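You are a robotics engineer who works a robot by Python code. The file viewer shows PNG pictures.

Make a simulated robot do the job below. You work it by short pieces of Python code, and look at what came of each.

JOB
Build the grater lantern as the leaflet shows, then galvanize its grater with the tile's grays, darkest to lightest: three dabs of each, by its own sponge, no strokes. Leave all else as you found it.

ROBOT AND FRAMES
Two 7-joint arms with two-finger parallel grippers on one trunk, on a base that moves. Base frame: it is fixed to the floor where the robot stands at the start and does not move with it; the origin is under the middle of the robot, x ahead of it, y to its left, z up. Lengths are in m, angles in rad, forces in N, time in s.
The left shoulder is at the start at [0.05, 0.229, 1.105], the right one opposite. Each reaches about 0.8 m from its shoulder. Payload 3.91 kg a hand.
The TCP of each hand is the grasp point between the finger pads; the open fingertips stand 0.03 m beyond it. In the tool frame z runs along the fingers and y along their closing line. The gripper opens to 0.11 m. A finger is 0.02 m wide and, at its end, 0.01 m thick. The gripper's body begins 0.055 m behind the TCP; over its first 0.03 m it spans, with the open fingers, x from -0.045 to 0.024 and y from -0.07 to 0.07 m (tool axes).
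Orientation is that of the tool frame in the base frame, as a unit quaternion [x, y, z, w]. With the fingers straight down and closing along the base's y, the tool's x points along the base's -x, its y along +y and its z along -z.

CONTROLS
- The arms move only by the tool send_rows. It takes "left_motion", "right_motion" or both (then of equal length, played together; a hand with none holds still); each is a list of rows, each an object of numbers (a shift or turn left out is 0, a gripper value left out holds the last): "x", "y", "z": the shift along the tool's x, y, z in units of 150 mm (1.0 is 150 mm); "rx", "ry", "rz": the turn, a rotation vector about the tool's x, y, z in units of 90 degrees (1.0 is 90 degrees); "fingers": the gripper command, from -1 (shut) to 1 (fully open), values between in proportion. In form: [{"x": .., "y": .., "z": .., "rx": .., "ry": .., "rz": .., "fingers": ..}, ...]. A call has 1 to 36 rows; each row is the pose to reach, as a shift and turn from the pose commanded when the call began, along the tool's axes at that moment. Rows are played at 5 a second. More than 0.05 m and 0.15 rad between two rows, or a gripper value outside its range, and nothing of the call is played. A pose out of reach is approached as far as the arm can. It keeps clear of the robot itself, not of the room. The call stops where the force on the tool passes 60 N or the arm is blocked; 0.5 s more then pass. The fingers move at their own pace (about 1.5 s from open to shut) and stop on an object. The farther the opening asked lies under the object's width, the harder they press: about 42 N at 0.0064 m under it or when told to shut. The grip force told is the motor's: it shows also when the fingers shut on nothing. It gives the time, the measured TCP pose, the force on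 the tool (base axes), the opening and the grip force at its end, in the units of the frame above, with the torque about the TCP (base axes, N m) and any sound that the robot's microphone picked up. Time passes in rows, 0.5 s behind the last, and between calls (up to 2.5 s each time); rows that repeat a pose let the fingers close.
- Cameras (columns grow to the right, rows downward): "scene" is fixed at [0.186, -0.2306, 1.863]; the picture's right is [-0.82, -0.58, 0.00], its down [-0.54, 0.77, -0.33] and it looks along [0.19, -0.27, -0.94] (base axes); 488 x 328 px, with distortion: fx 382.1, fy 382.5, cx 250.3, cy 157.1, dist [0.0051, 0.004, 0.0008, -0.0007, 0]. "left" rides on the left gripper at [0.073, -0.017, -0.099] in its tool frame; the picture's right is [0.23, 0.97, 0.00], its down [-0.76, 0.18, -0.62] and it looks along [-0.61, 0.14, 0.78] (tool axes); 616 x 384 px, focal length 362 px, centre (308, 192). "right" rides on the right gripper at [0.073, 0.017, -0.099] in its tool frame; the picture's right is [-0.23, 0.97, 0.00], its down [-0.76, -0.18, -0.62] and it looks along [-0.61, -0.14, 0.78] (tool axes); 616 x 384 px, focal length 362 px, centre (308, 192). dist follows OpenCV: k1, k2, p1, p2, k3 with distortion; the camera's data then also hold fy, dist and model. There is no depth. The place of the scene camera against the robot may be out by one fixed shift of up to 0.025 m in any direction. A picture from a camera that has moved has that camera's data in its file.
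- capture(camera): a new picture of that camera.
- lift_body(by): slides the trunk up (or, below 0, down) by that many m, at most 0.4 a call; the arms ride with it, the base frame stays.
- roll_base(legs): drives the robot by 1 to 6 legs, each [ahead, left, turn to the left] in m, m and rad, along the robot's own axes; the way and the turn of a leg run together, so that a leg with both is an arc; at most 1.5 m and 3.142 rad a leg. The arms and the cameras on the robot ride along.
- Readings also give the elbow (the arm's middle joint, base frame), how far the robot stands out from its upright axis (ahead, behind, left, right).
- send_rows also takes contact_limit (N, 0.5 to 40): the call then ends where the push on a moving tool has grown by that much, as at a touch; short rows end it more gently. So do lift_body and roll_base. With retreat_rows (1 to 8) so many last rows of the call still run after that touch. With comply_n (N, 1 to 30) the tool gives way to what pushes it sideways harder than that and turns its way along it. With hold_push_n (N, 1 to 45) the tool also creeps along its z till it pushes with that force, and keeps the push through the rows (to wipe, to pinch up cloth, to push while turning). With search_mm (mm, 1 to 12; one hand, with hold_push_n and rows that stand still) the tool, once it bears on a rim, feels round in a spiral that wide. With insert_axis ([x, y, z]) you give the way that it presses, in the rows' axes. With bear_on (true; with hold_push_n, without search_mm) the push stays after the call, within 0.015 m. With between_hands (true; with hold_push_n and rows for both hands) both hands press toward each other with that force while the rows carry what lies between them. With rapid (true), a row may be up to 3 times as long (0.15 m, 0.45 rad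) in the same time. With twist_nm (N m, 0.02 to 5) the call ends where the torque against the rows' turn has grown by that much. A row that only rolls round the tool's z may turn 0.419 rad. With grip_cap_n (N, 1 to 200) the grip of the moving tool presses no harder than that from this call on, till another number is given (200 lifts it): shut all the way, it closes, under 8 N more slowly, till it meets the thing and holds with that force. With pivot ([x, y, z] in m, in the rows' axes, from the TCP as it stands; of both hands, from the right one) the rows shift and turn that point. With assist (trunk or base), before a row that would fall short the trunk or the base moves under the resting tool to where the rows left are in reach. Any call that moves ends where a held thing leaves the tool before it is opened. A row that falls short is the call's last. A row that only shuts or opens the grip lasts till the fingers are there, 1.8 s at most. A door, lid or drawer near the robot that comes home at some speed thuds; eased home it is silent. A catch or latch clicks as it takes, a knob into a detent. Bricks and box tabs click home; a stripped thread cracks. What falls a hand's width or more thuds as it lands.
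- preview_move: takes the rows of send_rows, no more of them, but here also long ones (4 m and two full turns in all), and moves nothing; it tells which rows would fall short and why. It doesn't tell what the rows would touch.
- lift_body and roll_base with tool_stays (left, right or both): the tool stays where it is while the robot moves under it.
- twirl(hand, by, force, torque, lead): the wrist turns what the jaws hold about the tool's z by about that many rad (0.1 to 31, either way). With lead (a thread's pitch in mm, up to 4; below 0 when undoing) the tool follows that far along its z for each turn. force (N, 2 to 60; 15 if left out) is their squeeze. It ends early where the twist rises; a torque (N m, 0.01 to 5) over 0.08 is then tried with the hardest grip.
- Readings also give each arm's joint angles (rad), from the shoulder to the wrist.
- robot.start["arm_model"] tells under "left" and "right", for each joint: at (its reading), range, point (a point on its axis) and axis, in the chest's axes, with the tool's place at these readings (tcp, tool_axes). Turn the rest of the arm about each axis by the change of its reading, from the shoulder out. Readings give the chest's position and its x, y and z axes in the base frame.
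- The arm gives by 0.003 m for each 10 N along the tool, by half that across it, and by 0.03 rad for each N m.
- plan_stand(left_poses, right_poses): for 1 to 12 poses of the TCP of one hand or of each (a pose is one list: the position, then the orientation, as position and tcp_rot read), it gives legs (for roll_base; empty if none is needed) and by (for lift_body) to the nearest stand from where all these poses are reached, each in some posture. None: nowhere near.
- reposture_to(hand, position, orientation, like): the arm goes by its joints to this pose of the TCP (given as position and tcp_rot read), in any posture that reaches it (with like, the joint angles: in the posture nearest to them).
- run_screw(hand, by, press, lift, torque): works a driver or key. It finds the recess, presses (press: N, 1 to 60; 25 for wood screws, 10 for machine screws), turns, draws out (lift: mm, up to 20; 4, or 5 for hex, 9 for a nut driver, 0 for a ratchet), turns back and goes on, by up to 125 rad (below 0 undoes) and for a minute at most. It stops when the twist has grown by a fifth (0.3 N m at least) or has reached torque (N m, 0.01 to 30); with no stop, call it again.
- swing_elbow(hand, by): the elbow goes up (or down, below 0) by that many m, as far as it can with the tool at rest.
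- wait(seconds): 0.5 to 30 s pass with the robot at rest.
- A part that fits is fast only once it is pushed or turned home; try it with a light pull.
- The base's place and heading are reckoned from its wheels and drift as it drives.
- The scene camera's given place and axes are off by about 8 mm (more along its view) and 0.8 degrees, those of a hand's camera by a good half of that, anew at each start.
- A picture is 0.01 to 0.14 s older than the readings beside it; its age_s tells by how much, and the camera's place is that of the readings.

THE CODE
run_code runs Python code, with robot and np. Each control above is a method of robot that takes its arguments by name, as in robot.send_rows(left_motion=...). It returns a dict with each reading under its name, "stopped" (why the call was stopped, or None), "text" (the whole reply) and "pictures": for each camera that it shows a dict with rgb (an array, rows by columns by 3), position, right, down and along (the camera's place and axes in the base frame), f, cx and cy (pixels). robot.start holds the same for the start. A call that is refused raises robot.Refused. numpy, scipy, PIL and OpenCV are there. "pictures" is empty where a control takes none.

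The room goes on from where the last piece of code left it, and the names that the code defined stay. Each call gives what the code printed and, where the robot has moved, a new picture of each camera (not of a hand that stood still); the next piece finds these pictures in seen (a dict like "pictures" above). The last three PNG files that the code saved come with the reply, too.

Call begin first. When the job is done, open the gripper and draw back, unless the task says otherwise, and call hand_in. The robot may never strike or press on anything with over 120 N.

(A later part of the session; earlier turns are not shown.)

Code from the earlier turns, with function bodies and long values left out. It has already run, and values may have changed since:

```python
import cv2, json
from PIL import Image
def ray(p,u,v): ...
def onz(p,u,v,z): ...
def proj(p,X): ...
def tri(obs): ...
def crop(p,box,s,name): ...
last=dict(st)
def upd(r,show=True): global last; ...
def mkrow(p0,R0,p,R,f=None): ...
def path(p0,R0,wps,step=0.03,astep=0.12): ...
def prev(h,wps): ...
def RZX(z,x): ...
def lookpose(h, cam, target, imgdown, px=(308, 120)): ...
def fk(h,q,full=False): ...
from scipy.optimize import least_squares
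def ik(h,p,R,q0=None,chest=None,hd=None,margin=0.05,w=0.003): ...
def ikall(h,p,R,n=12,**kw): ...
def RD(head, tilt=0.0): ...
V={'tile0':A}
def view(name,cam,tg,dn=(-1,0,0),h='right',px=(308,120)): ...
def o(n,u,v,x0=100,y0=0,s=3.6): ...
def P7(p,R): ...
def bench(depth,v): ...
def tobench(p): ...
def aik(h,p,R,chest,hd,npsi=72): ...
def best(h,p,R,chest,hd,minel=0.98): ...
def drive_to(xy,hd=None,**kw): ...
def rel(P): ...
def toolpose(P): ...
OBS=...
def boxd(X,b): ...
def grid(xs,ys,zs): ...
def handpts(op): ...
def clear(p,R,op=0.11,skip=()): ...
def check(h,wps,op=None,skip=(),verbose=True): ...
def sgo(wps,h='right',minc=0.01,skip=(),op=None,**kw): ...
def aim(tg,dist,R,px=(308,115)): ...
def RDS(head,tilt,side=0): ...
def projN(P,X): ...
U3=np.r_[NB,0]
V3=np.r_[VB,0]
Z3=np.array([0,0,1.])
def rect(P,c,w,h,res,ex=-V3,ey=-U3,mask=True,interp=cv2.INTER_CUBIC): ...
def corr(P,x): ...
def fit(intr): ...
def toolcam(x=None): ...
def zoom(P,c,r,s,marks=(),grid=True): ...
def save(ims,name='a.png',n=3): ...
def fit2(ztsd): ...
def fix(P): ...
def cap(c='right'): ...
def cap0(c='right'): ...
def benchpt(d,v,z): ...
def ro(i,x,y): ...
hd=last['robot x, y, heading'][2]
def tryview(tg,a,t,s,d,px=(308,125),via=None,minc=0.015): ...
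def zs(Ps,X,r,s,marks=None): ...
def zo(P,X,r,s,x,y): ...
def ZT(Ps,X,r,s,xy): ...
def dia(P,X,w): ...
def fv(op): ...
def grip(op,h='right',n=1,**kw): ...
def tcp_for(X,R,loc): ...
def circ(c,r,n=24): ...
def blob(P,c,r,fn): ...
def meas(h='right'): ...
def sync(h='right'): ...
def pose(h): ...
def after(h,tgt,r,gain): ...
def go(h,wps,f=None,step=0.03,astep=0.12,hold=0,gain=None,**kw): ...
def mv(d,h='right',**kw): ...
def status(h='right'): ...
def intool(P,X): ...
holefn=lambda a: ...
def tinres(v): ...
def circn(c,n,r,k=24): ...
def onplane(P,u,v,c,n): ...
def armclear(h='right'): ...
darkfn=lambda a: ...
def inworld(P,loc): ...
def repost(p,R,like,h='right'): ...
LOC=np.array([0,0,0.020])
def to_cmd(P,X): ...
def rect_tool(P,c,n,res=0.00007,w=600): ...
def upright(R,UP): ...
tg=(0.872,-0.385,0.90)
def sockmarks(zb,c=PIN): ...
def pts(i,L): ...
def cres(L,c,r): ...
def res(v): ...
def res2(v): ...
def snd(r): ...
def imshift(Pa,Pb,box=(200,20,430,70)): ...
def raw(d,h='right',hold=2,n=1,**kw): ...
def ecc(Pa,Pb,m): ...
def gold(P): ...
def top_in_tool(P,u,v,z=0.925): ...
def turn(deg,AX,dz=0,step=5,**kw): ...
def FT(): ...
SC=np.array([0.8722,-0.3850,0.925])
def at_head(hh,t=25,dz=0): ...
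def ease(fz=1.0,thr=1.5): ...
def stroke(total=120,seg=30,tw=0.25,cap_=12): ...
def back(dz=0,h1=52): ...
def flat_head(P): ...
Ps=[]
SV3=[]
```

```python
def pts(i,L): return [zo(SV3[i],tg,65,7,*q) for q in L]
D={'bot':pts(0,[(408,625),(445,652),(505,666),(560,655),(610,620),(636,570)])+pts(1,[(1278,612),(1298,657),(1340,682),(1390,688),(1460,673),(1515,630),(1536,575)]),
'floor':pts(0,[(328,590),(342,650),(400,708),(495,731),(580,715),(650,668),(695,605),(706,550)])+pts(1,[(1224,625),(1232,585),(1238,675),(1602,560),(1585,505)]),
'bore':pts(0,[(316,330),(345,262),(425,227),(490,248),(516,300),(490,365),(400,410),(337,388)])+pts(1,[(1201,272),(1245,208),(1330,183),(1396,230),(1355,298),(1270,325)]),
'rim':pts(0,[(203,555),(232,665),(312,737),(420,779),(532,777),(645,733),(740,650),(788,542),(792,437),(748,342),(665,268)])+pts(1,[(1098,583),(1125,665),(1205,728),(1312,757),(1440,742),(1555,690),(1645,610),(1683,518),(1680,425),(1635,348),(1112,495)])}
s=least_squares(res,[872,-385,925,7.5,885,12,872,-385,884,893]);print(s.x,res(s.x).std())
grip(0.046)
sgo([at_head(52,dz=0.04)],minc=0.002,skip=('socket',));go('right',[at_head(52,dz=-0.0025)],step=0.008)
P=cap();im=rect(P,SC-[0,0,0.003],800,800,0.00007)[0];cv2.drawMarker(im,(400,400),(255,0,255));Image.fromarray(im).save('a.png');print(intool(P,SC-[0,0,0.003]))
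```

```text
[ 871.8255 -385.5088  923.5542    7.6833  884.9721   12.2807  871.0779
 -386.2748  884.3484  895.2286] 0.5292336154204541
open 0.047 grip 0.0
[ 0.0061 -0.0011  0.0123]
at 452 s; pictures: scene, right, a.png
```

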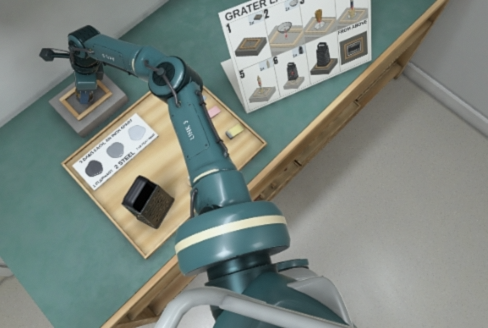

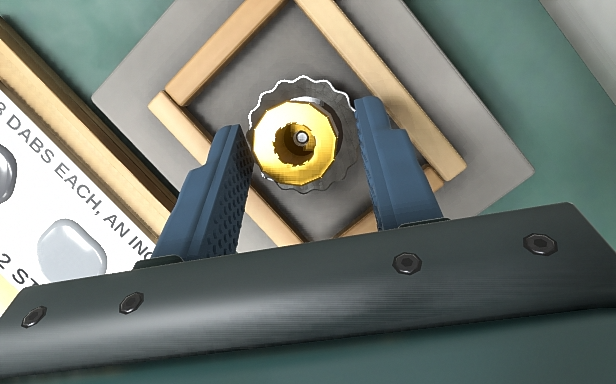

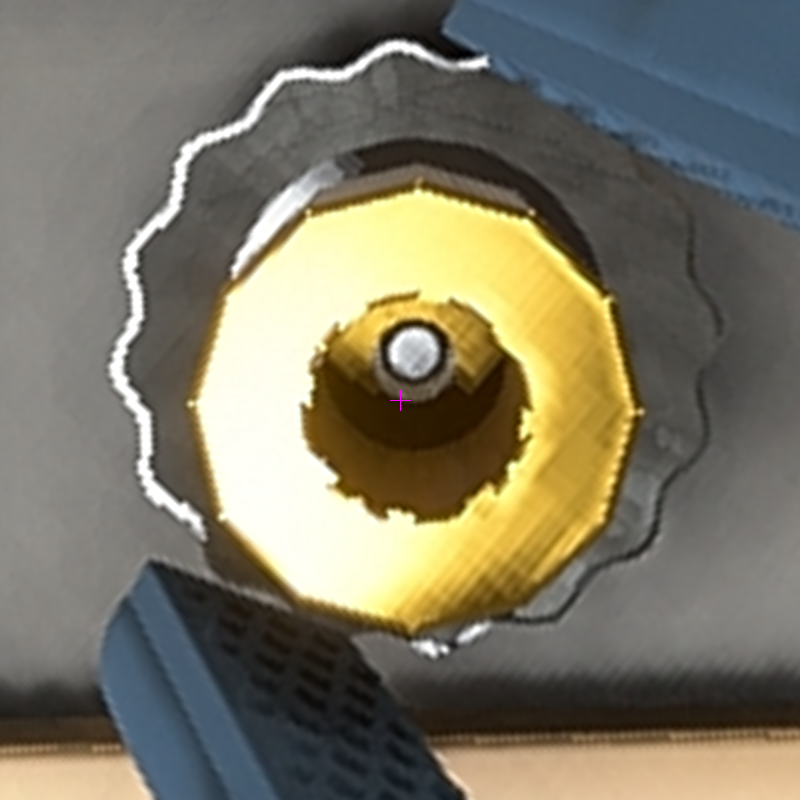

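```python
mv(pose('right')[1].apply([0,-0.0011,0]));turn(-17,LOC)
for k in range(4):
    if k: back(dz=-0.003,h1=35)
    d,stp=stroke(total=90,tw=0.22,cap_=16);print(k,d,stp)
    if stp: break
status();print(last['text'][:200])
P=cap();im=rect(P,SC-[0,0,0.003],800,800,0.00007)[0];cv2.drawMarker(im,(400,400),(255,0,255));Image.fromarray(im).save('a.png')
```

```text
open 0.0303 grip 14.4
F [-0.23, -0.07, 0.13] T [-0.02, -0.03, 0.01] z 0.9311
STOPPED: stopped in row 4 (right hand): the torque grew by the amount asked; the commanded pose is now the measured one
F [-0.23, -0.07, 0.13] T [0.05, 0.04, -0.15] z 0.9313
0 0 True
right p [ 0.8622 -0.387   0.9313] cmd [ 0.8622 -0.387   0.9313] z [ 0.4108  0.0794 -0.9083] F [-0.1, 0.6, 0.5] T [0.05, 0.04, -0.15] open 0.0293 grip 15.2 t 457.4 el [0.52, -0.481, 1.2183]
time: 457.4
left_position: [0.3655, 0.1248, 1.2513]
left_tcp_rot: [-0.437, 0.899, 0.0, 0.0]
left_wrist_force: [0.3, -0.2, -0.5]
left_torque: [0.01, -0.02, -0.02]
left_opening: 0.11
left_grasp_force: 0
at 457 s; pictures: scene, right, a.png
```

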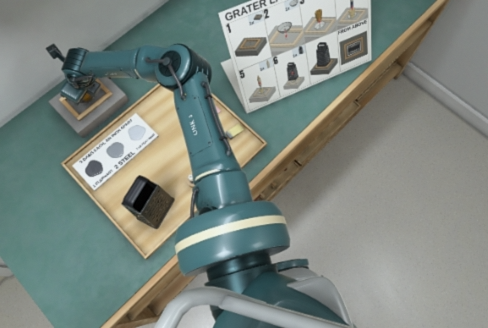

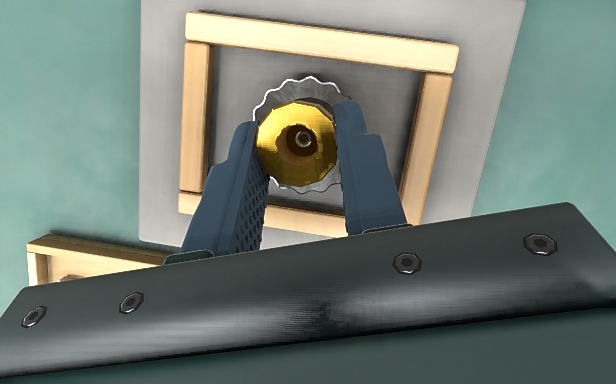

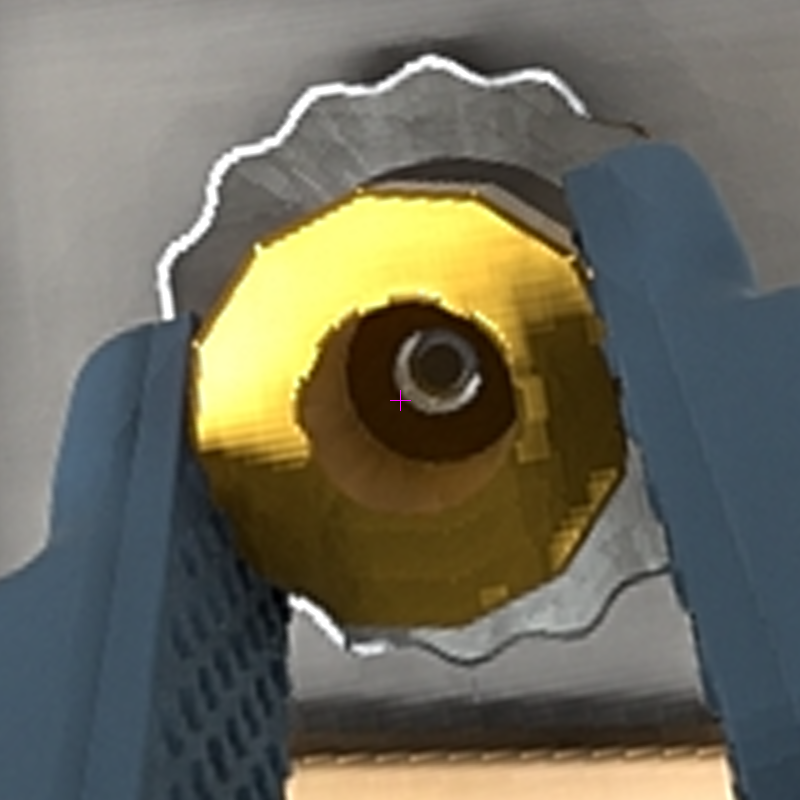

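```python
grip(0.046);sync();upd(robot.wait(seconds=0.5));FT()
h0=np.degrees(np.arctan2(*pose('right')[1].apply([1,0,0])[[1,0]]));print(h0)
turn(18.3-h0,LOC)
grip(0,grip_cap_n=30);upd(robot.wait(seconds=0.5));FT();ease()
def Tz():
    F=np.array(last['right_mean force']);T=np.array(last['right_torque']);r=pose('right')[1].apply(LOC);return (T-np.cross(r,F))[2]
Pa=cap();print(Tz())
for i in range(10):
    r=turn(-1.5,LOC);FT();t=Tz();print(i,round(t,3))
    if t>0.33: break
Pb=cap();turn(0.8,LOC);FT();grip(0.046);Pc=cap()
save([rect(P,SC-[0,0,0.003],600,600,0.00009)[0] for P in (Pa,Pb,Pc)])
```

```text
open 0.0461 grip 0.0
F [-0.17, 0.12, -0.11] T [0.01, 0.01, 0.02] z 0.9314
11.093821195465832
open 0.03 grip 25.0
F [-0.24, 0.34, 0.08] T [0.04, 0.03, -0.01] z 0.9307
-0.01332964953408656
F [0.66, -0.55, -0.22] T [0.06, 0.03, 0.09] z 0.9307
0 0.096
F [0.81, -0.47, 1.7] T [0.03, -0.01, 0.05] z 0.9306
1 0.056
F [1.04, 1.2, 0.6] T [0.08, 0.0, 0.06] z 0.9308
2 0.052
F [-1.85, 1.86, 2.08] T [-0.06, -0.01, -0.03] z 0.9304
3 -0.048
F [-1.43, 2.42, 2.12] T [0.03, 0.0, 0.14] z 0.9309
4 0.118
F [-1.09, 2.22, 2.59] T [-0.01, 0.01, 0.23] z 0.9302
5 0.21
F [-1.06, 2.09, 0.47] T [-0.01, 0.0, 0.24] z 0.9311
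6 0.221
F [-1.09, 2.43, 0.42] T [0.04, -0.03, 0.23] z 0.9301
7 0.209
F [-1.5, 2.35, -0.23] T [-0.03, -0.03, 0.18] z 0.9307
8 0.159
F [-1.58, 2.67, -0.34] T [-0.03, -0.05, 0.18] z 0.9309
9 0.157
F [-1.98, 2.82, 0.43] T [-0.06, -0.05, -0.08] z 0.9309
open 0.0458 grip 0.0
at 470 s; pictures: scene, right, a.png
```

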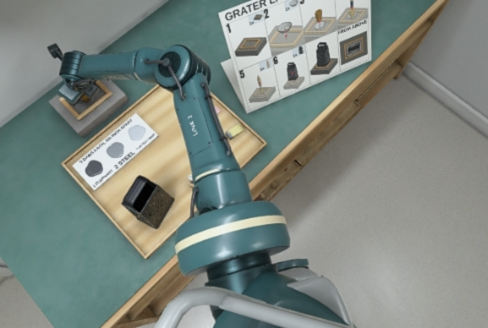

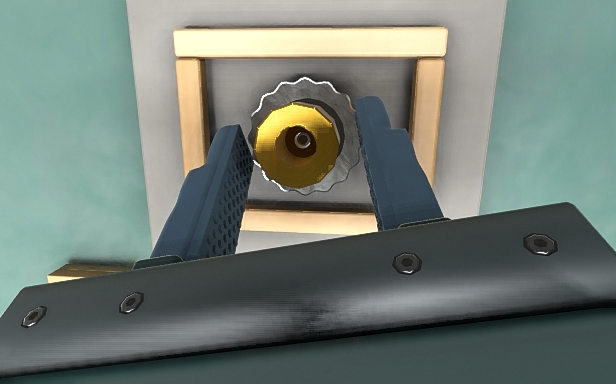

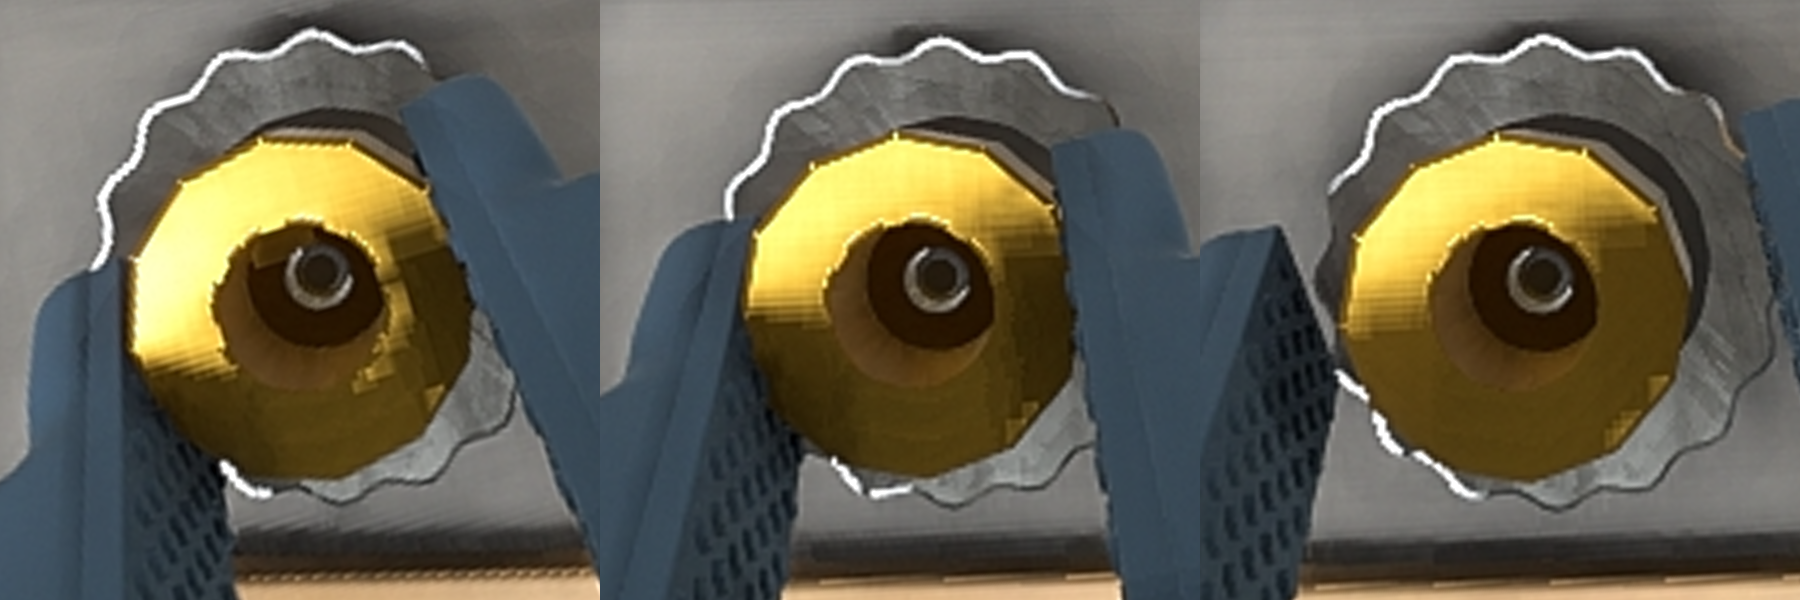

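```python
h0=np.degrees(np.arctan2(*pose('right')[1].apply([1,0,0])[[1,0]]));print(h0)
turn(10-h0,LOC)
grip(0,grip_cap_n=200);upd(robot.wait(seconds=0.5));FT();ease()
Pa=cap();print(Tz())
for i in range(12):
    r=turn(-1.2,LOC);FT();t=Tz();print(i,round(t,3))
    if t>0.32: break
Pb=cap();turn(0.8,LOC);FT();grip(0.046);Pc=cap()
save([rect(P,SC-[0,0,0.003],600,600,0.00009)[0] for P in (Pa,Pb,Pc)])
```

```text
4.1
open 0.0296 grip 41.6
F [-0.42, 2.16, 0.08] T [0.05, 0.0, 0.02] z 0.9301
0.007587050264792389
F [1.54, -1.9, 0.28] T [0.07, 0.01, 0.07] z 0.9306
0 0.088
F [0.57, -2.35, -0.07] T [0.06, 0.02, 0.02] z 0.9318
1 0.04
F [0.51, -1.44, 0.33] T [0.0, -0.01, 0.12] z 0.9314
2 0.132
F [-0.2, -1.22, 0.24] T [0.01, -0.02, 0.15] z 0.9313
3 0.16
F [-2.08, -2.05, 0.56] T [-0.02, -0.02, 0.17] z 0.931
4 0.186
F [-1.56, -1.61, 0.32] T [0.01, -0.02, 0.19] z 0.9308
5 0.203
F [-0.21, -1.73, 0.65] T [-0.03, -0.04, 0.21] z 0.9307
6 0.224
F [0.8, -1.27, 0.16] T [-0.02, 0.0, 0.2] z 0.9312
7 0.211
F [0.88, -0.32, 0.46] T [-0.03, 0.03, 0.15] z 0.931
8 0.153
F [2.14, -1.88, 0.32] T [0.0, 0.02, 0.19] z 0.9306
9 0.205
F [1.32, -2.27, -0.14] T [0.05, -0.02, 0.17] z 0.9295
10 0.188
F [0.13, -1.1, 0.3] T [-0.06, -0.05, 0.23] z 0.9303
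11 0.239
F [1.86, -1.44, 1.5] T [0.01, 0.02, -0.12] z 0.9303
open 0.0457 grip 0.1
at 483 s; pictures: scene, right, a.png
```

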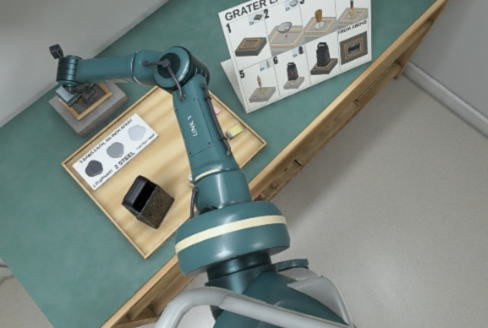

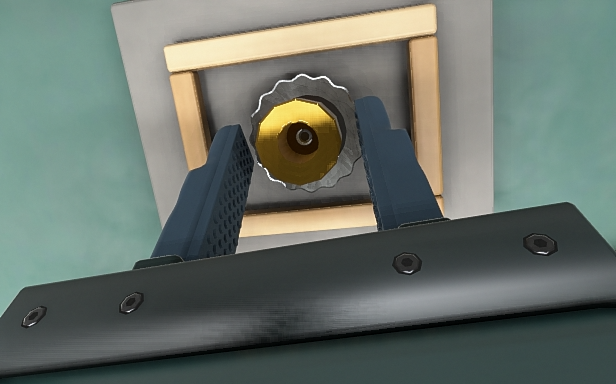

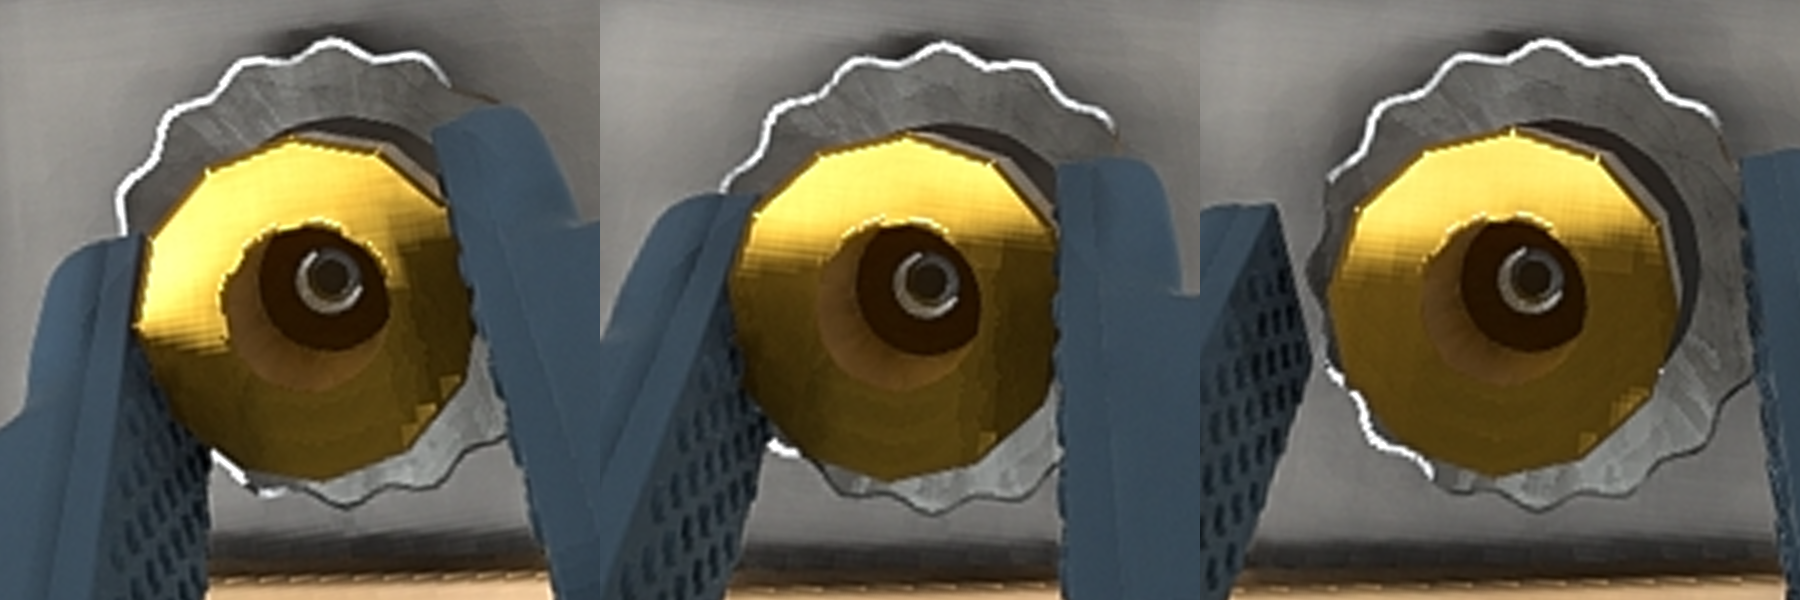

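```python
h0=np.degrees(np.arctan2(*pose('right')[1].apply([1,0,0])[[1,0]]));print(h0)
turn(32-h0,LOC)
grip(0,grip_cap_n=200);upd(robot.wait(seconds=0.5));FT();ease()
Pa=cap();print(Tz());L=[]
for i in range(22):
    r=turn(-1.5,LOC);t=Tz();L.append(round(float(t),2))
    if t>0.31: break
    if np.linalg.norm(last['right_mean force'])>4: ease()
print(L,last['right_mean force'])
Pb=cap();turn(0.6,LOC);FT();grip(0.046);Pc=cap()
save([rect(P,SC-[0,0,0.003],600,600,0.00009)[0] for P in (Pa,Pb,Pc)])
```

```text
-3.5999999999999988
open 0.0298 grip 42.6
F [1.45, -2.09, 0.31] T [-0.01, -0.01, -0.01] z 0.9301
-0.03044446365092999
[0.23, 0.19, 0.26, 0.22, 0.32] [-2.16, -1.96, -0.01]
F [-1.16, -0.65, 0.14] T [0.06, -0.02, -0.01] z 0.9296
open 0.0457 grip 0.0
at 492 s; pictures: scene, right, a.png
```

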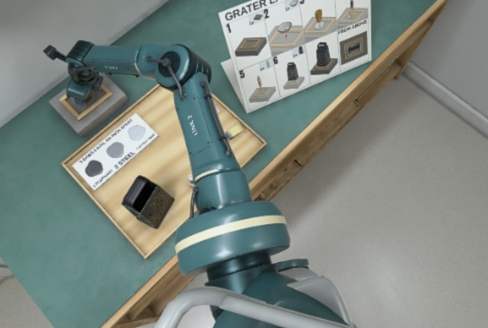

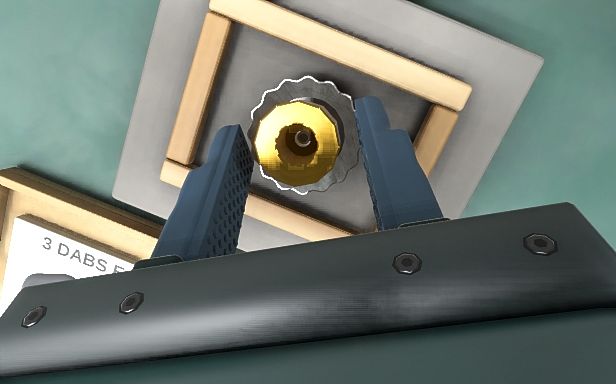

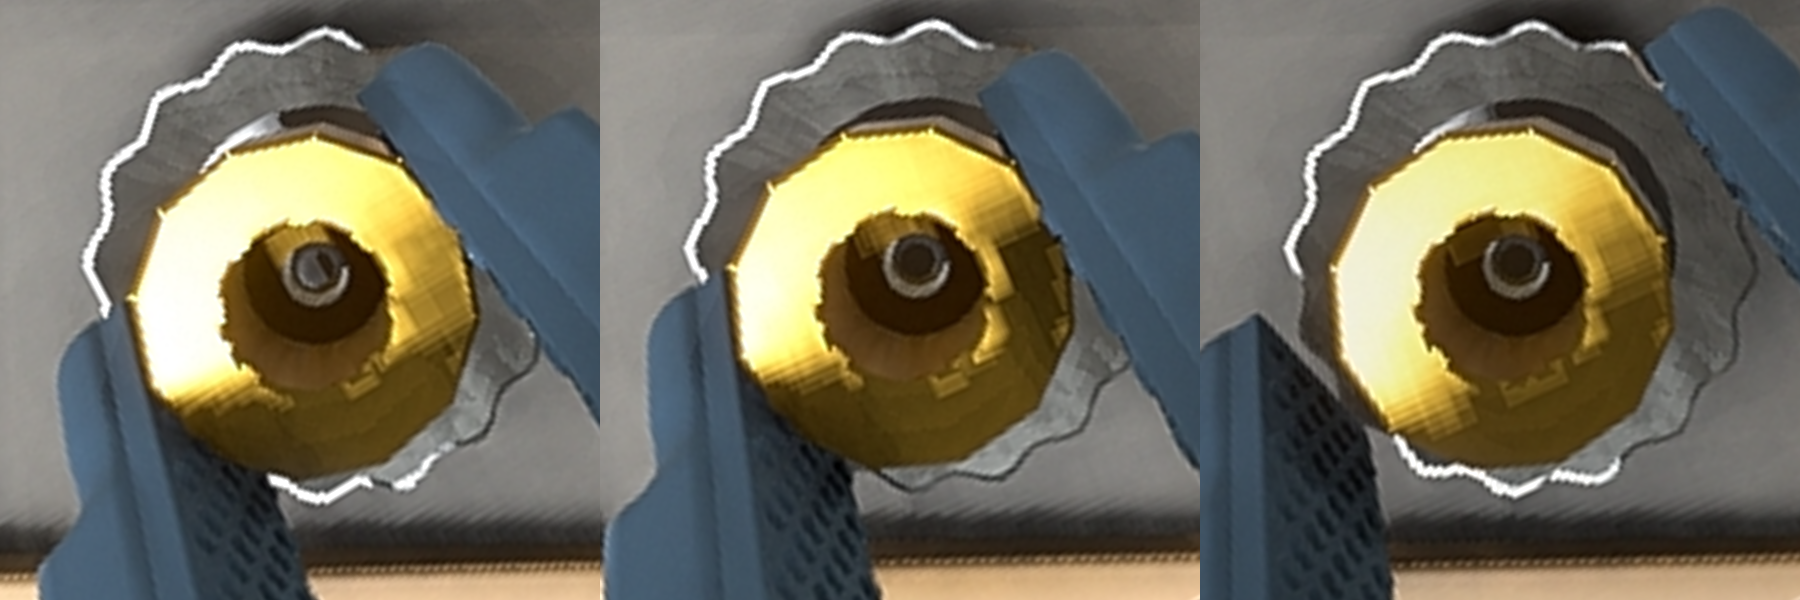

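```python
mv((0,0,0.06),step=0.012);grip(0.034)
sgo([((0.78,-0.40,1.03),RD(30,25))],minc=0.01)
BA=np.array([0.4795,-0.379,0.8963])
# finer grater model: foot and top
OBS['grater']=((0.513,-0.262,0.92),(0.033,0.045,0.078),9);OBS['handle']=((0.511,-0.262,1.017),(0.013,0.038,0.022),9)
for t in (15,20,25,32,40):
    print(t,[(a,round(clear(tcp_for(BA-[0,0,0.010],RD(a,t),LOC),RD(a,t),0.028,('batt','bench'))[0],3),round(float(best('right',BA,RD(a,t),last['chest position'],hd,1.1)),2)) for a in range(60,271,15)])
```

```text
open 0.0337 grip 0.1
15 [(60, 0.001, 0.13), (75, 0.001, 0.17), (90, 0.001, 0.21), (105, 0.001, 0.24), (120, 0.001, 0.27), (135, 0.005, 0.29), (150, 0.008, 0.3), (165, -0.0, 0.3), (180, -0.002, 0.3), (195, -0.012, 0.28), (210, -0.022, 0.25), (225, -0.01, 0.22), (240, -0.008, 0.19), (255, -0.007, 0.15), (270, -0.009, 0.11)]
20 [(60, -0.005, 0.15), (75, -0.004, 0.2), (90, -0.005, 0.25), (105, -0.005, 0.29), (120, -0.002, 0.33), (135, 0.0, 0.35), (150, 0.005, 0.36), (165, 0.003, 0.37), (180, -0.002, 0.36), (195, -0.012, 0.33), (210, -0.028, 0.3), (225, -0.016, 0.26), (240, -0.014, 0.22), (255, -0.015, 0.17), (270, -0.016, 0.11)]
25 [(60, -0.008, 0.17), (75, -0.005, 0.23), (90, -0.008, 0.29), (105, -0.007, 0.34), (120, -0.005, 0.38), (135, 0.001, 0.41), (150, 0.007, 0.43), (165, 0.005, 0.43), (180, -0.002, 0.42), (195, -0.014, 0.39), (210, -0.03, 0.35), (225, -0.024, 0.31), (240, -0.021, 0.25), (255, -0.021, 0.19), (270, -0.024, 0.13)]
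32 [(60, -0.008, 0.21), (75, -0.006, 0.28), (90, -0.007, 0.35), (105, -0.009, 0.41), (120, -0.005, 0.46), (135, -0.001, 0.5), (150, 0.003, 0.52), (165, 0.009, 0.52), (180, -0.001, 0.51), (195, -0.014, 0.48), (210, -0.029, 0.43), (225, -0.03, 0.37), (240, -0.028, 0.3), (255, -0.025, 0.23), (270, -0.032, 0.15)]
40 [(60, -0.008, 0.26), (75, -0.005, 0.35), (90, -0.008, 0.43), (105, -0.008, 0.5), (120, -0.005, 0.51), (135, -0.003, 0.53), (150, 0.004, 0.57), (165, 0.014, 0.63), (180, 0.001, 0.62), (195, -0.014, 0.58), (210, -0.03, 0.52), (225, -0.031, 0.46), (240, -0.03, 0.38), (255, -0.031, 0.29), (270, -0.031, 0.2)]
at 495 s; pictures: scene, right
```

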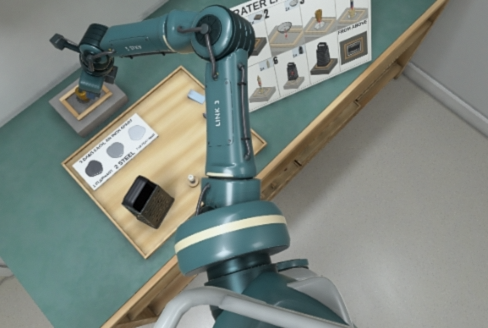

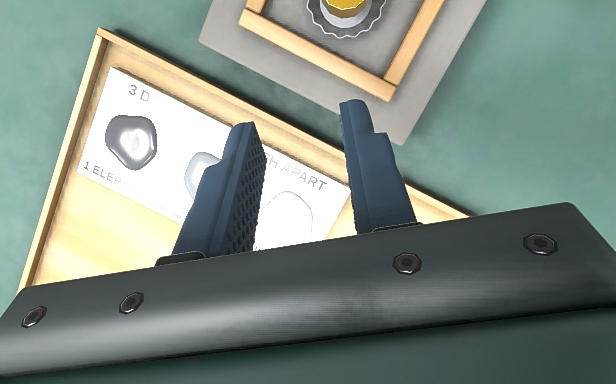

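```python
T={'top_far_r':[o('g1',968,498),o('g2',668,347)],'top_far_l':[o('g1',668,610),o('g2',425,152)],
'bot_far_r':[o('g1',935,307),o('g2',813,465),o('g3',620,651)],'bot_far_l':[o('g1',680,412),o('g3',365,698)],'bot_near_r':[o('g2',692,616),o('g3',666,822),o('g1',996,480)]}
for k,v in T.items(): print(k,tri(v))
print(onz(V['g2'],*o('g2',528,526)[1:],0.997),onz(V['g2'],*o('g2',296,329)[1:],0.997))
GC=np.array([0.5125,-0.2625])
for k in ('grater','handle','candle'): OBS.pop(k)
for i in range(4):
    f=i/4;OBS['grater%d'%i]=((GC[0],GC[1],0.848+0.15*(i+0.5)/4),(0.0325-0.006*f,0.0445-0.006*f,0.15/8),9.5)
OBS['handle']=((GC[0],GC[1],1.018),(0.013,0.037,0.021),9.5)
OBS['candle']=((0.468,-0.4526,0.881),(0.010,0.010,0.033),0);OBS['flame']=((0.4685,-0.4526,0.929),(0.006,0.006,0.016),0)
def handpts(op):
    F=np.vstack([grid([-.01,0,.01],[s*op/2,s*(op/2+.011)],np.linspace(-.0,.03,4)) for s in (1,-1)]+[grid([-.011,0,.011],[s*op/2,s*(op/2+.02)],np.linspace(-.055,-.01,5)) for s in (1,-1)])
    B=grid(np.linspace(-.045,.024,10),np.linspace(-.07,.07,19),[-.055,-.07,-.085])
    B2=grid(np.linspace(-.05,.045,7),np.linspace(-.072,.072,11),[-.1,-.125])
    Wp=np.array([[.05*np.cos(a),.05*np.sin(a),z] for a in np.linspace(0,6.28,12) for z in (-.15,-.19,-.235)])
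    Cm=grid([.055,.095],[-.005,.04],[-.085,-.135])
    return np.vstack([F,B,B2,Wp,Cm])
L2=np.array([0,0,0.021])
for t in (10,15,20,25,32,40):
    print(t,[(a,)+tuple(np.round(c,3) if i==0 else c for i,c in enumerate(clear(tcp_for(BA-[0,0,0.008],RD(a,t),L2),RD(a,t),0.028,('batt','bench')))) for a in range(120,181,10)])
```

```text
top_far_r (array([ 0.5428, -0.2952,  0.9967]), [0.0006, 0.0006])
top_far_l (array([ 0.5295, -0.2212,  0.997 ]), [0.0007, 0.0007])
bot_far_r (array([ 0.5515, -0.3021,  0.8511]), [0.0006, 0.001, 0.001])
bot_far_l (array([ 0.5342, -0.2128,  0.8475]), [0.0004, 0.0004])
bot_near_r (array([ 0.489 , -0.3133,  0.8518]), [0.0012, 0.0016, 0.0013])
[ 0.4933 -0.3044  0.997 ] [ 0.4802 -0.2308  0.997 ]
10 [(120, np.float64(0.01), 'flame'), (130, np.float64(0.01), 'flame'), (140, np.float64(0.008), 'handle'), (150, np.float64(0.009), 'grater3'), (160, np.float64(0.003), 'grater3'), (170, np.float64(0.003), 'grater3'), (180, np.float64(0.002), 'grater3')]
15 [(120, np.float64(0.005), 'flame'), (130, np.float64(0.007), 'flame'), (140, np.float64(0.009), 'flame'), (150, np.float64(0.009), 'handle'), (160, np.float64(0.007), 'grater3'), (170, np.float64(0.004), 'grater3'), (180, np.float64(0.002), 'grater3')]
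20 [(120, np.float64(0.002), 'flame'), (130, np.float64(0.004), 'flame'), (140, np.float64(0.007), 'flame'), (150, np.float64(0.011), 'flame'), (160, np.float64(0.01), 'handle'), (170, np.float64(0.005), 'grater3'), (180, np.float64(0.003), 'grater3')]
25 [(120, np.float64(-0.0), 'flame'), (130, np.float64(0.001), 'flame'), (140, np.float64(0.006), 'flame'), (150, np.float64(0.01), 'flame'), (160, np.float64(0.014), 'grater3'), (170, np.float64(0.007), 'grater3'), (180, np.float64(0.003), 'grater3')]
32 [(120, np.float64(-0.004), 'flame'), (130, np.float64(0.0), 'flame'), (140, np.float64(0.004), 'flame'), (150, np.float64(0.009), 'flame'), (160, np.float64(0.017), 'flame'), (170, np.float64(0.01), 'grater2'), (180, np.float64(0.003), 'grater2')]
40 [(120, np.float64(-0.004), 'flame'), (130, np.float64(-0.002), 'flame'), (140, np.float64(0.003), 'flame'), (150, np.float64(0.01), 'flame'), (160, np.float64(0.019), 'flame'), (170, np.float64(0.012), 'grater2'), (180, np.float64(0.004), 'grater2')]
at 495 s; pictures: none, as the robot has not moved
```

```python
Rb_=RD(160,33);pb=tcp_for(BA-[0,0,0.008],Rb_,L2)
grip(0.028)
sgo([((0.68,-0.42,1.05),RD(80,25)),((0.60,-0.43,1.05),RD(135,28))],minc=0.015)
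W=[(pb+[0.02,-0.01,0.10],Rb_),(pb+[0,0,0.03],Rb_)]
print(check('right',W+[(pb,Rb_)],skip=('batt',)))
sgo(W,minc=0.008,step=0.015);upd(robot.wait(seconds=0.5));status();print(last['right_joint angles'],armclear())
P=cap();im=rect(P,BA,700,700,0.00007,ex=np.array([1.,0,0]),ey=np.array([0,-1.,0]))[0];cv2.drawMarker(im,(350,350),(255,0,255));Image.fromarray(im).save('a.png')
```

```text
open 0.0277 grip 0.1
clear 0.017 flame | every row is in reach 
(True, (0.017437901424295372, 'flame'))
right p [ 0.4906 -0.3835  0.9347] cmd [ 0.4903 -0.3831  0.9354] z [-0.5106  0.1851 -0.8397] F [0.6, -0.7, 0.2] T [0.03, 0.02, -0.01] open 0.0277 grip 0.0 t 503.3 el [0.4026, -0.5786, 1.2775]
[1.147, 2.101, -1.812, 1.997, -1.077, 1.244, -2.267] (0.09, 'handle')
at 503 s; pictures: scene, right, a.png
```

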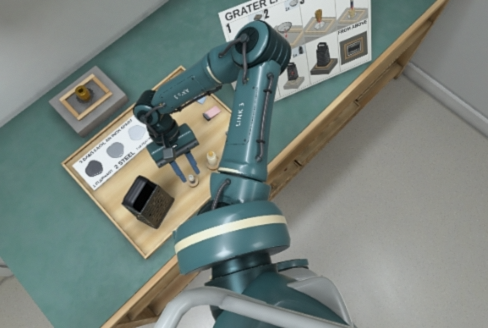

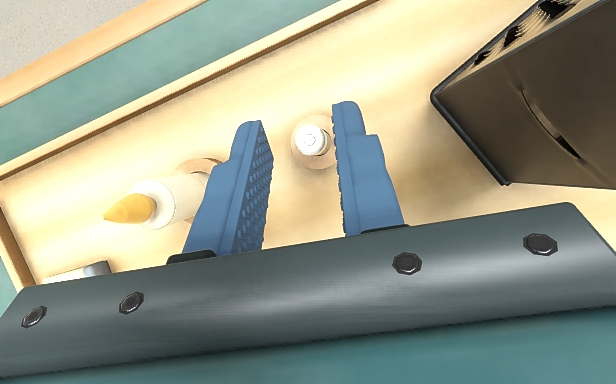

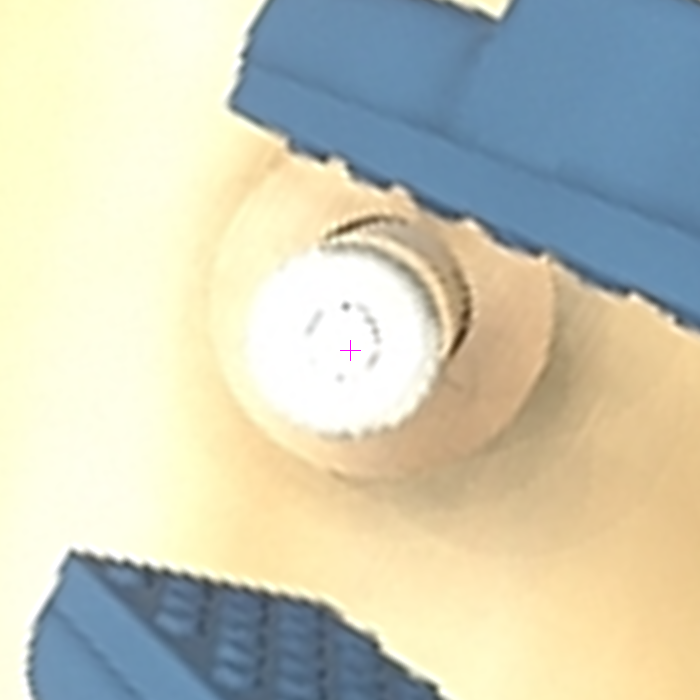

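```python
c=to_cmd(P,BA+[-0.0004,0.0007,0]);pb=tcp_for(c-[0,0,0.008],Rb_,L2)
go('right',[(pb,Rb_)],step=0.005,contact_limit=2.5);status()
def look_tool(P,X,res=0.00007,w=600):
    n=P['tR'].inv().apply(Z3);c=intool(P,X);im,ex,ey=rect_tool(P,c,n,res,w);im=im.copy();cv2.drawMarker(im,(w//2,w//2),(255,0,255),thickness=1);print('at',c,'ex',ex,'ey',ey);return im,c,n,ex,ey
P=cap();im,c_,UP,ex,ey=look_tool(P,BA);save([im])
```

```text
right p [ 0.4907 -0.3832  0.9074] cmd [ 0.4895 -0.3812  0.9072] z [-0.5109  0.1854 -0.8394] F [1.5, -0.3, -0.2] T [-0.03, 0.0, 0.01] open 0.0277 grip 0.1 t 504.9 el [0.4236, -0.5653, 1.2684]
at [0.0036 0.0014 0.0153] ex [-0.001   1.      0.0016] ey [-0.8392  0.     -0.5439]
at 505 s; pictures: scene, right, a.png
```

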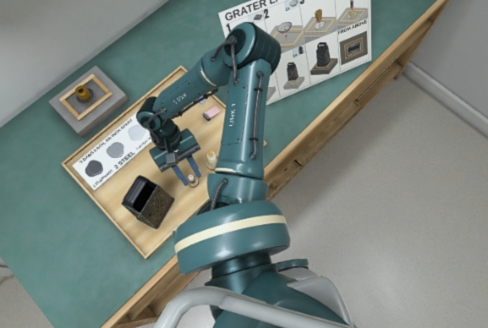

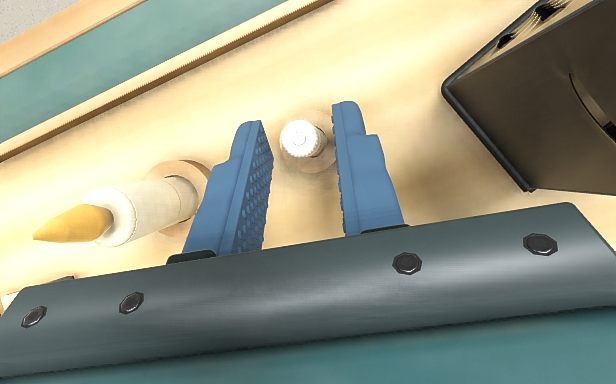

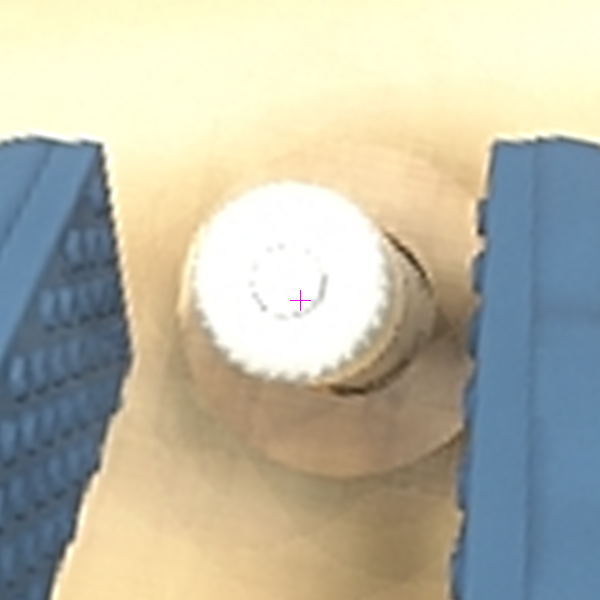

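```python
mv(pose('right')[1].apply([0,0.0008,0]),hold=1)
grip(0,grip_cap_n=12);P1=cap();status()
del OBS['batt']
mv((0,0,0.02),step=0.003,contact_limit=4);mv((0,0,0.02),step=0.01);P2=cap();status()
TOP=np.array([0.0047,0,0.016])
save([rect_tool(P,TOP,UP)[0] for P in (P1,P2)])
```

```text
open 0.0138 grip 10.6
right p [ 0.4898 -0.3811  0.9067] cmd [ 0.4898 -0.3804  0.9072] z [-0.5112  0.1847 -0.8393] F [-0.3, -0.5, 0.2] T [0.02, 0.0, 0.01] open 0.0138 grip 10.6 t 506.8 el [0.4205, -0.5696, 1.2654]
right p [ 0.4897 -0.3808  0.9474] cmd [ 0.4898 -0.3804  0.9472] z [-0.5102  0.1857 -0.8398] F [0.3, 0.3, -0.6] T [-0.02, 0.02, 0.0] open 0.0138 grip 10.3 t 509.6 el [0.398, -0.5795, 1.2768]
at 510 s; pictures: scene, right, a.png
```

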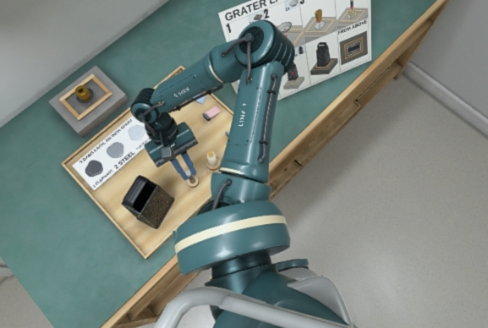

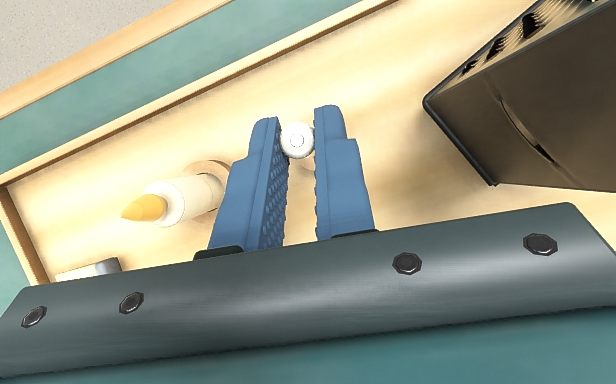

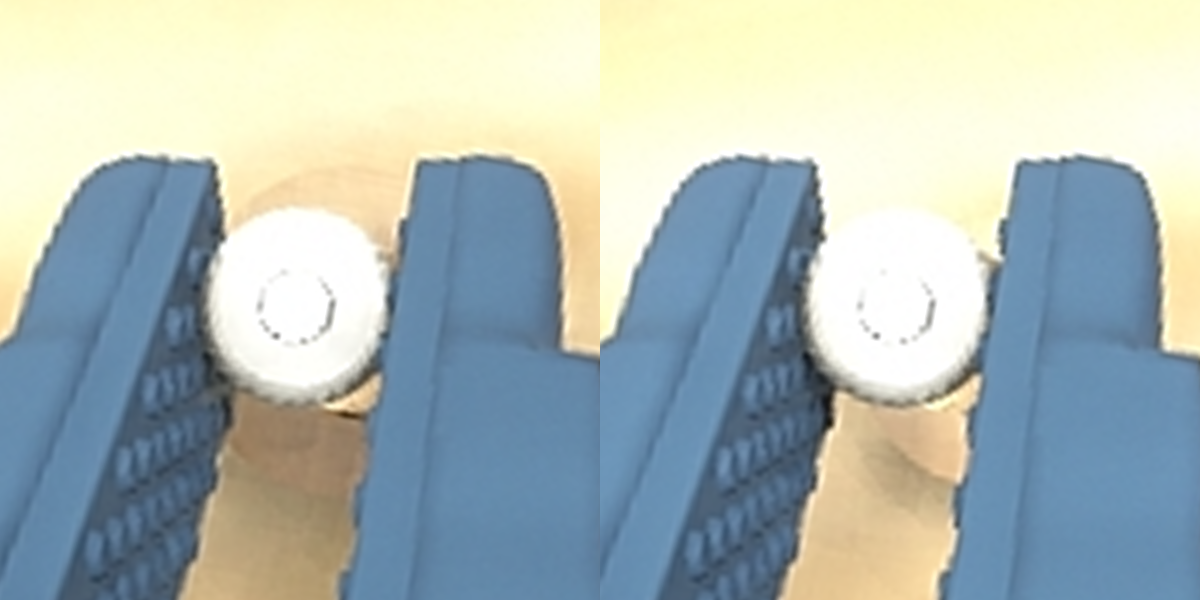

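```python
TOP=TOP+0.0004*ey;BOT=TOP-0.0495*UP
SC=np.array([0.8722,-0.3851,0.9222]);OBS['socket']=((0.8722,-0.3851,0.903),(0.016,0.016,0.02),0)
Rp=upright(RD(-8,33),UP)
p,R=pose('right')
sgo([(p+[0.03,-0.012,0.06],R),((0.60,-0.43,1.05),RD(135,30)),((0.68,-0.42,1.05),RD(70,30))],minc=0.012,step=0.025,astep=0.1)
sgo([((0.79,-0.385,1.03),Rp),(tcp_for(SC+[0,0,0.008]-0.022*U3,Rp,BOT),Rp)],minc=0.008,step=0.025,astep=0.1)
upd(robot.wait(seconds=0.5));status();print(last['right_joint angles'],armclear())
P=cap();im=rect(P,SC,600,600,0.00007)[0];cv2.drawMarker(im,(300,300),(255,0,255));save([im,rect_tool(P,TOP,UP)[0]])
```

```text
right p [ 0.8385 -0.3801  0.992 ] cmd [ 0.8385 -0.3799  0.9909] z [ 0.5429 -0.0787 -0.8361] F [0.0, 0.1, 0.1] T [-0.02, 0.03, 0.01] open 0.0138 grip 10.3 t 518.5 el [0.5314, -0.3497, 1.372]
[-0.604, 2.304, -0.735, 1.485, -0.585, 0.108, 0.532] (0.18, 'handle')
at 518 s; pictures: scene, right, a.png
```

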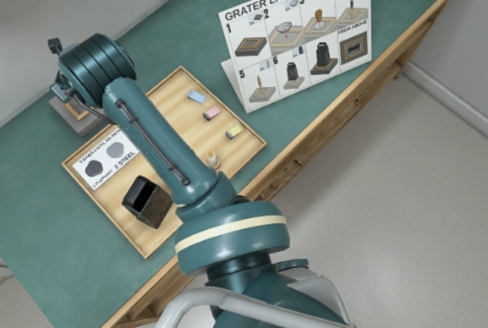

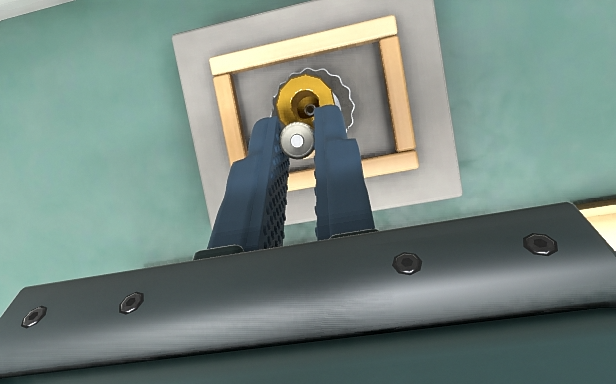

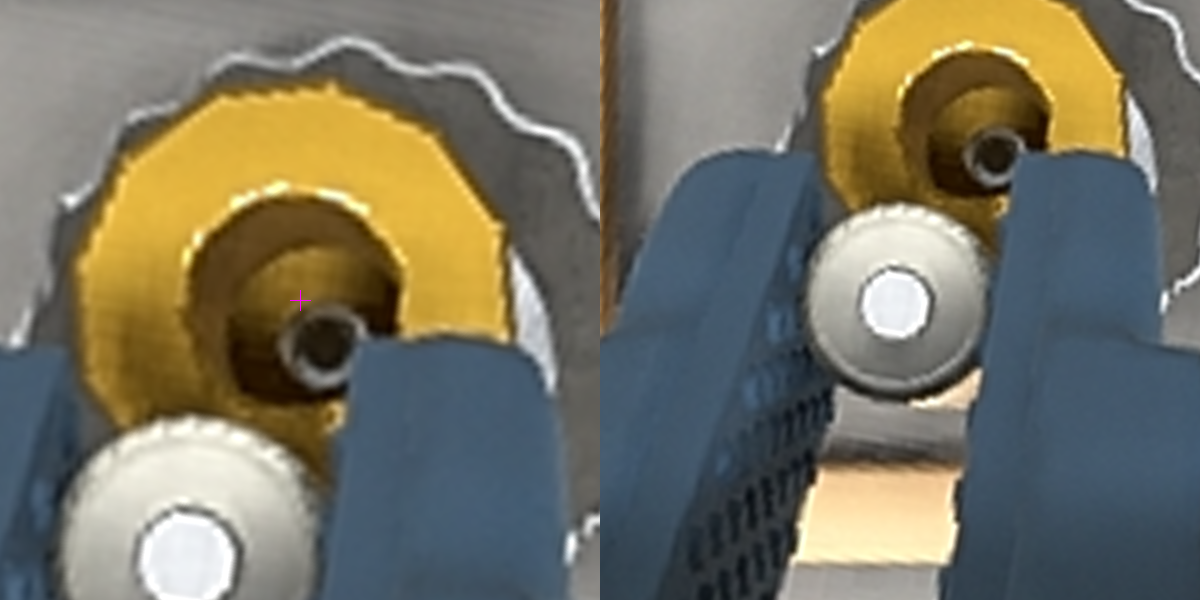

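```python
mv((0,0,0.01))
upd(robot.swing_elbow(hand='right',by=-0.13));print(last['right_joint angles'],last['right_elbow'])
mv((0,0,-0.01));upd(robot.wait(seconds=0.5));status()
P=cap();im=rect(P,SC,600,600,0.00007)[0];cv2.drawMarker(im,(300,300),(255,0,255));save([im,rect_tool(P,TOP,UP)[0]]);print(P['tR'].apply(UP))
```

```text
[0.852, 1.775, -1.208, 1.489, -1.918, 0.867, 1.018] [0.4901, -0.514, 1.2568]
right p [ 0.8375 -0.3809  0.9926] cmd [ 0.8385 -0.3799  0.9909] z [ 0.5426 -0.0788 -0.8363] F [-0.4, 0.4, -0.3] T [-0.01, 0.0, -0.01] open 0.0138 grip 10.7 t 523.2 el [0.4926, -0.5112, 1.2533]
[-0.0053  0.0037  1.    ]
at 523 s; pictures: scene, a.png
```

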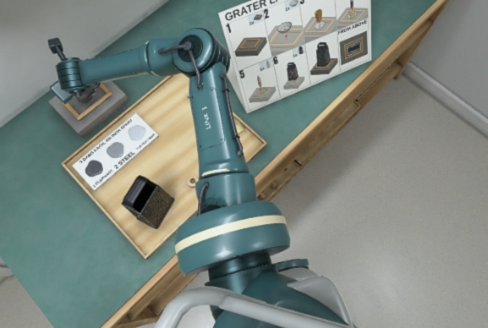

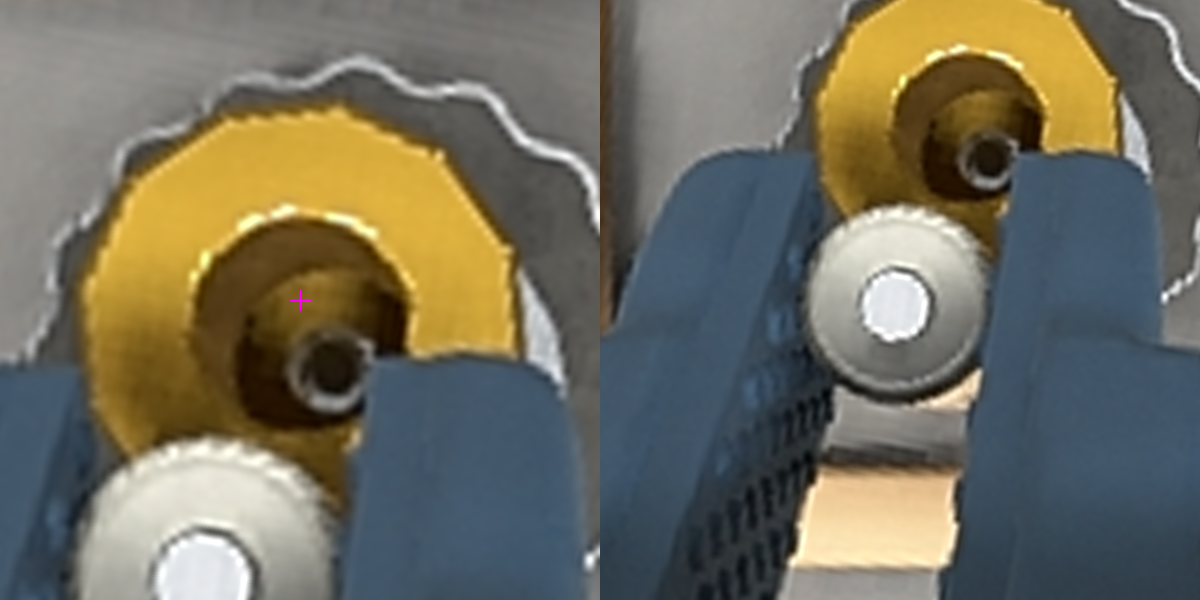

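```python
TOP=TOP+0.00012*ey;BOT=TOP-0.0495*UP
def rpt(c,x,y,w,res): return np.array(c)-(x-w/2)*res*V3-(y-w/2)*res*U3
bore=rpt(SC,302,324,600,0.00007);d=bore+[0,0,0.003]-inworld(P,BOT);print(d)
mv(d,step=0.008,hold=2);P=cap();b=inworld(P,BOT);b[2]=SC[2]
im=rect(P,b,600,600,0.00007)[0];cv2.circle(im,(300,300),int(0.0155/0.00007),(255,0,255),1);save([im]);status()
```

```text
[ 0.0211 -0.0014 -0.0069]
right p [ 0.8597 -0.3806  0.9834] cmd [ 0.8596 -0.3814  0.984 ] z [ 0.5435 -0.0773 -0.8358] F [0.4, -0.3, -0.3] T [0.01, 0.01, -0.02] open 0.0138 grip 10.0 t 524.2 el [0.5054, -0.4985, 1.2404]
at 524 s; pictures: scene, right, a.png
```

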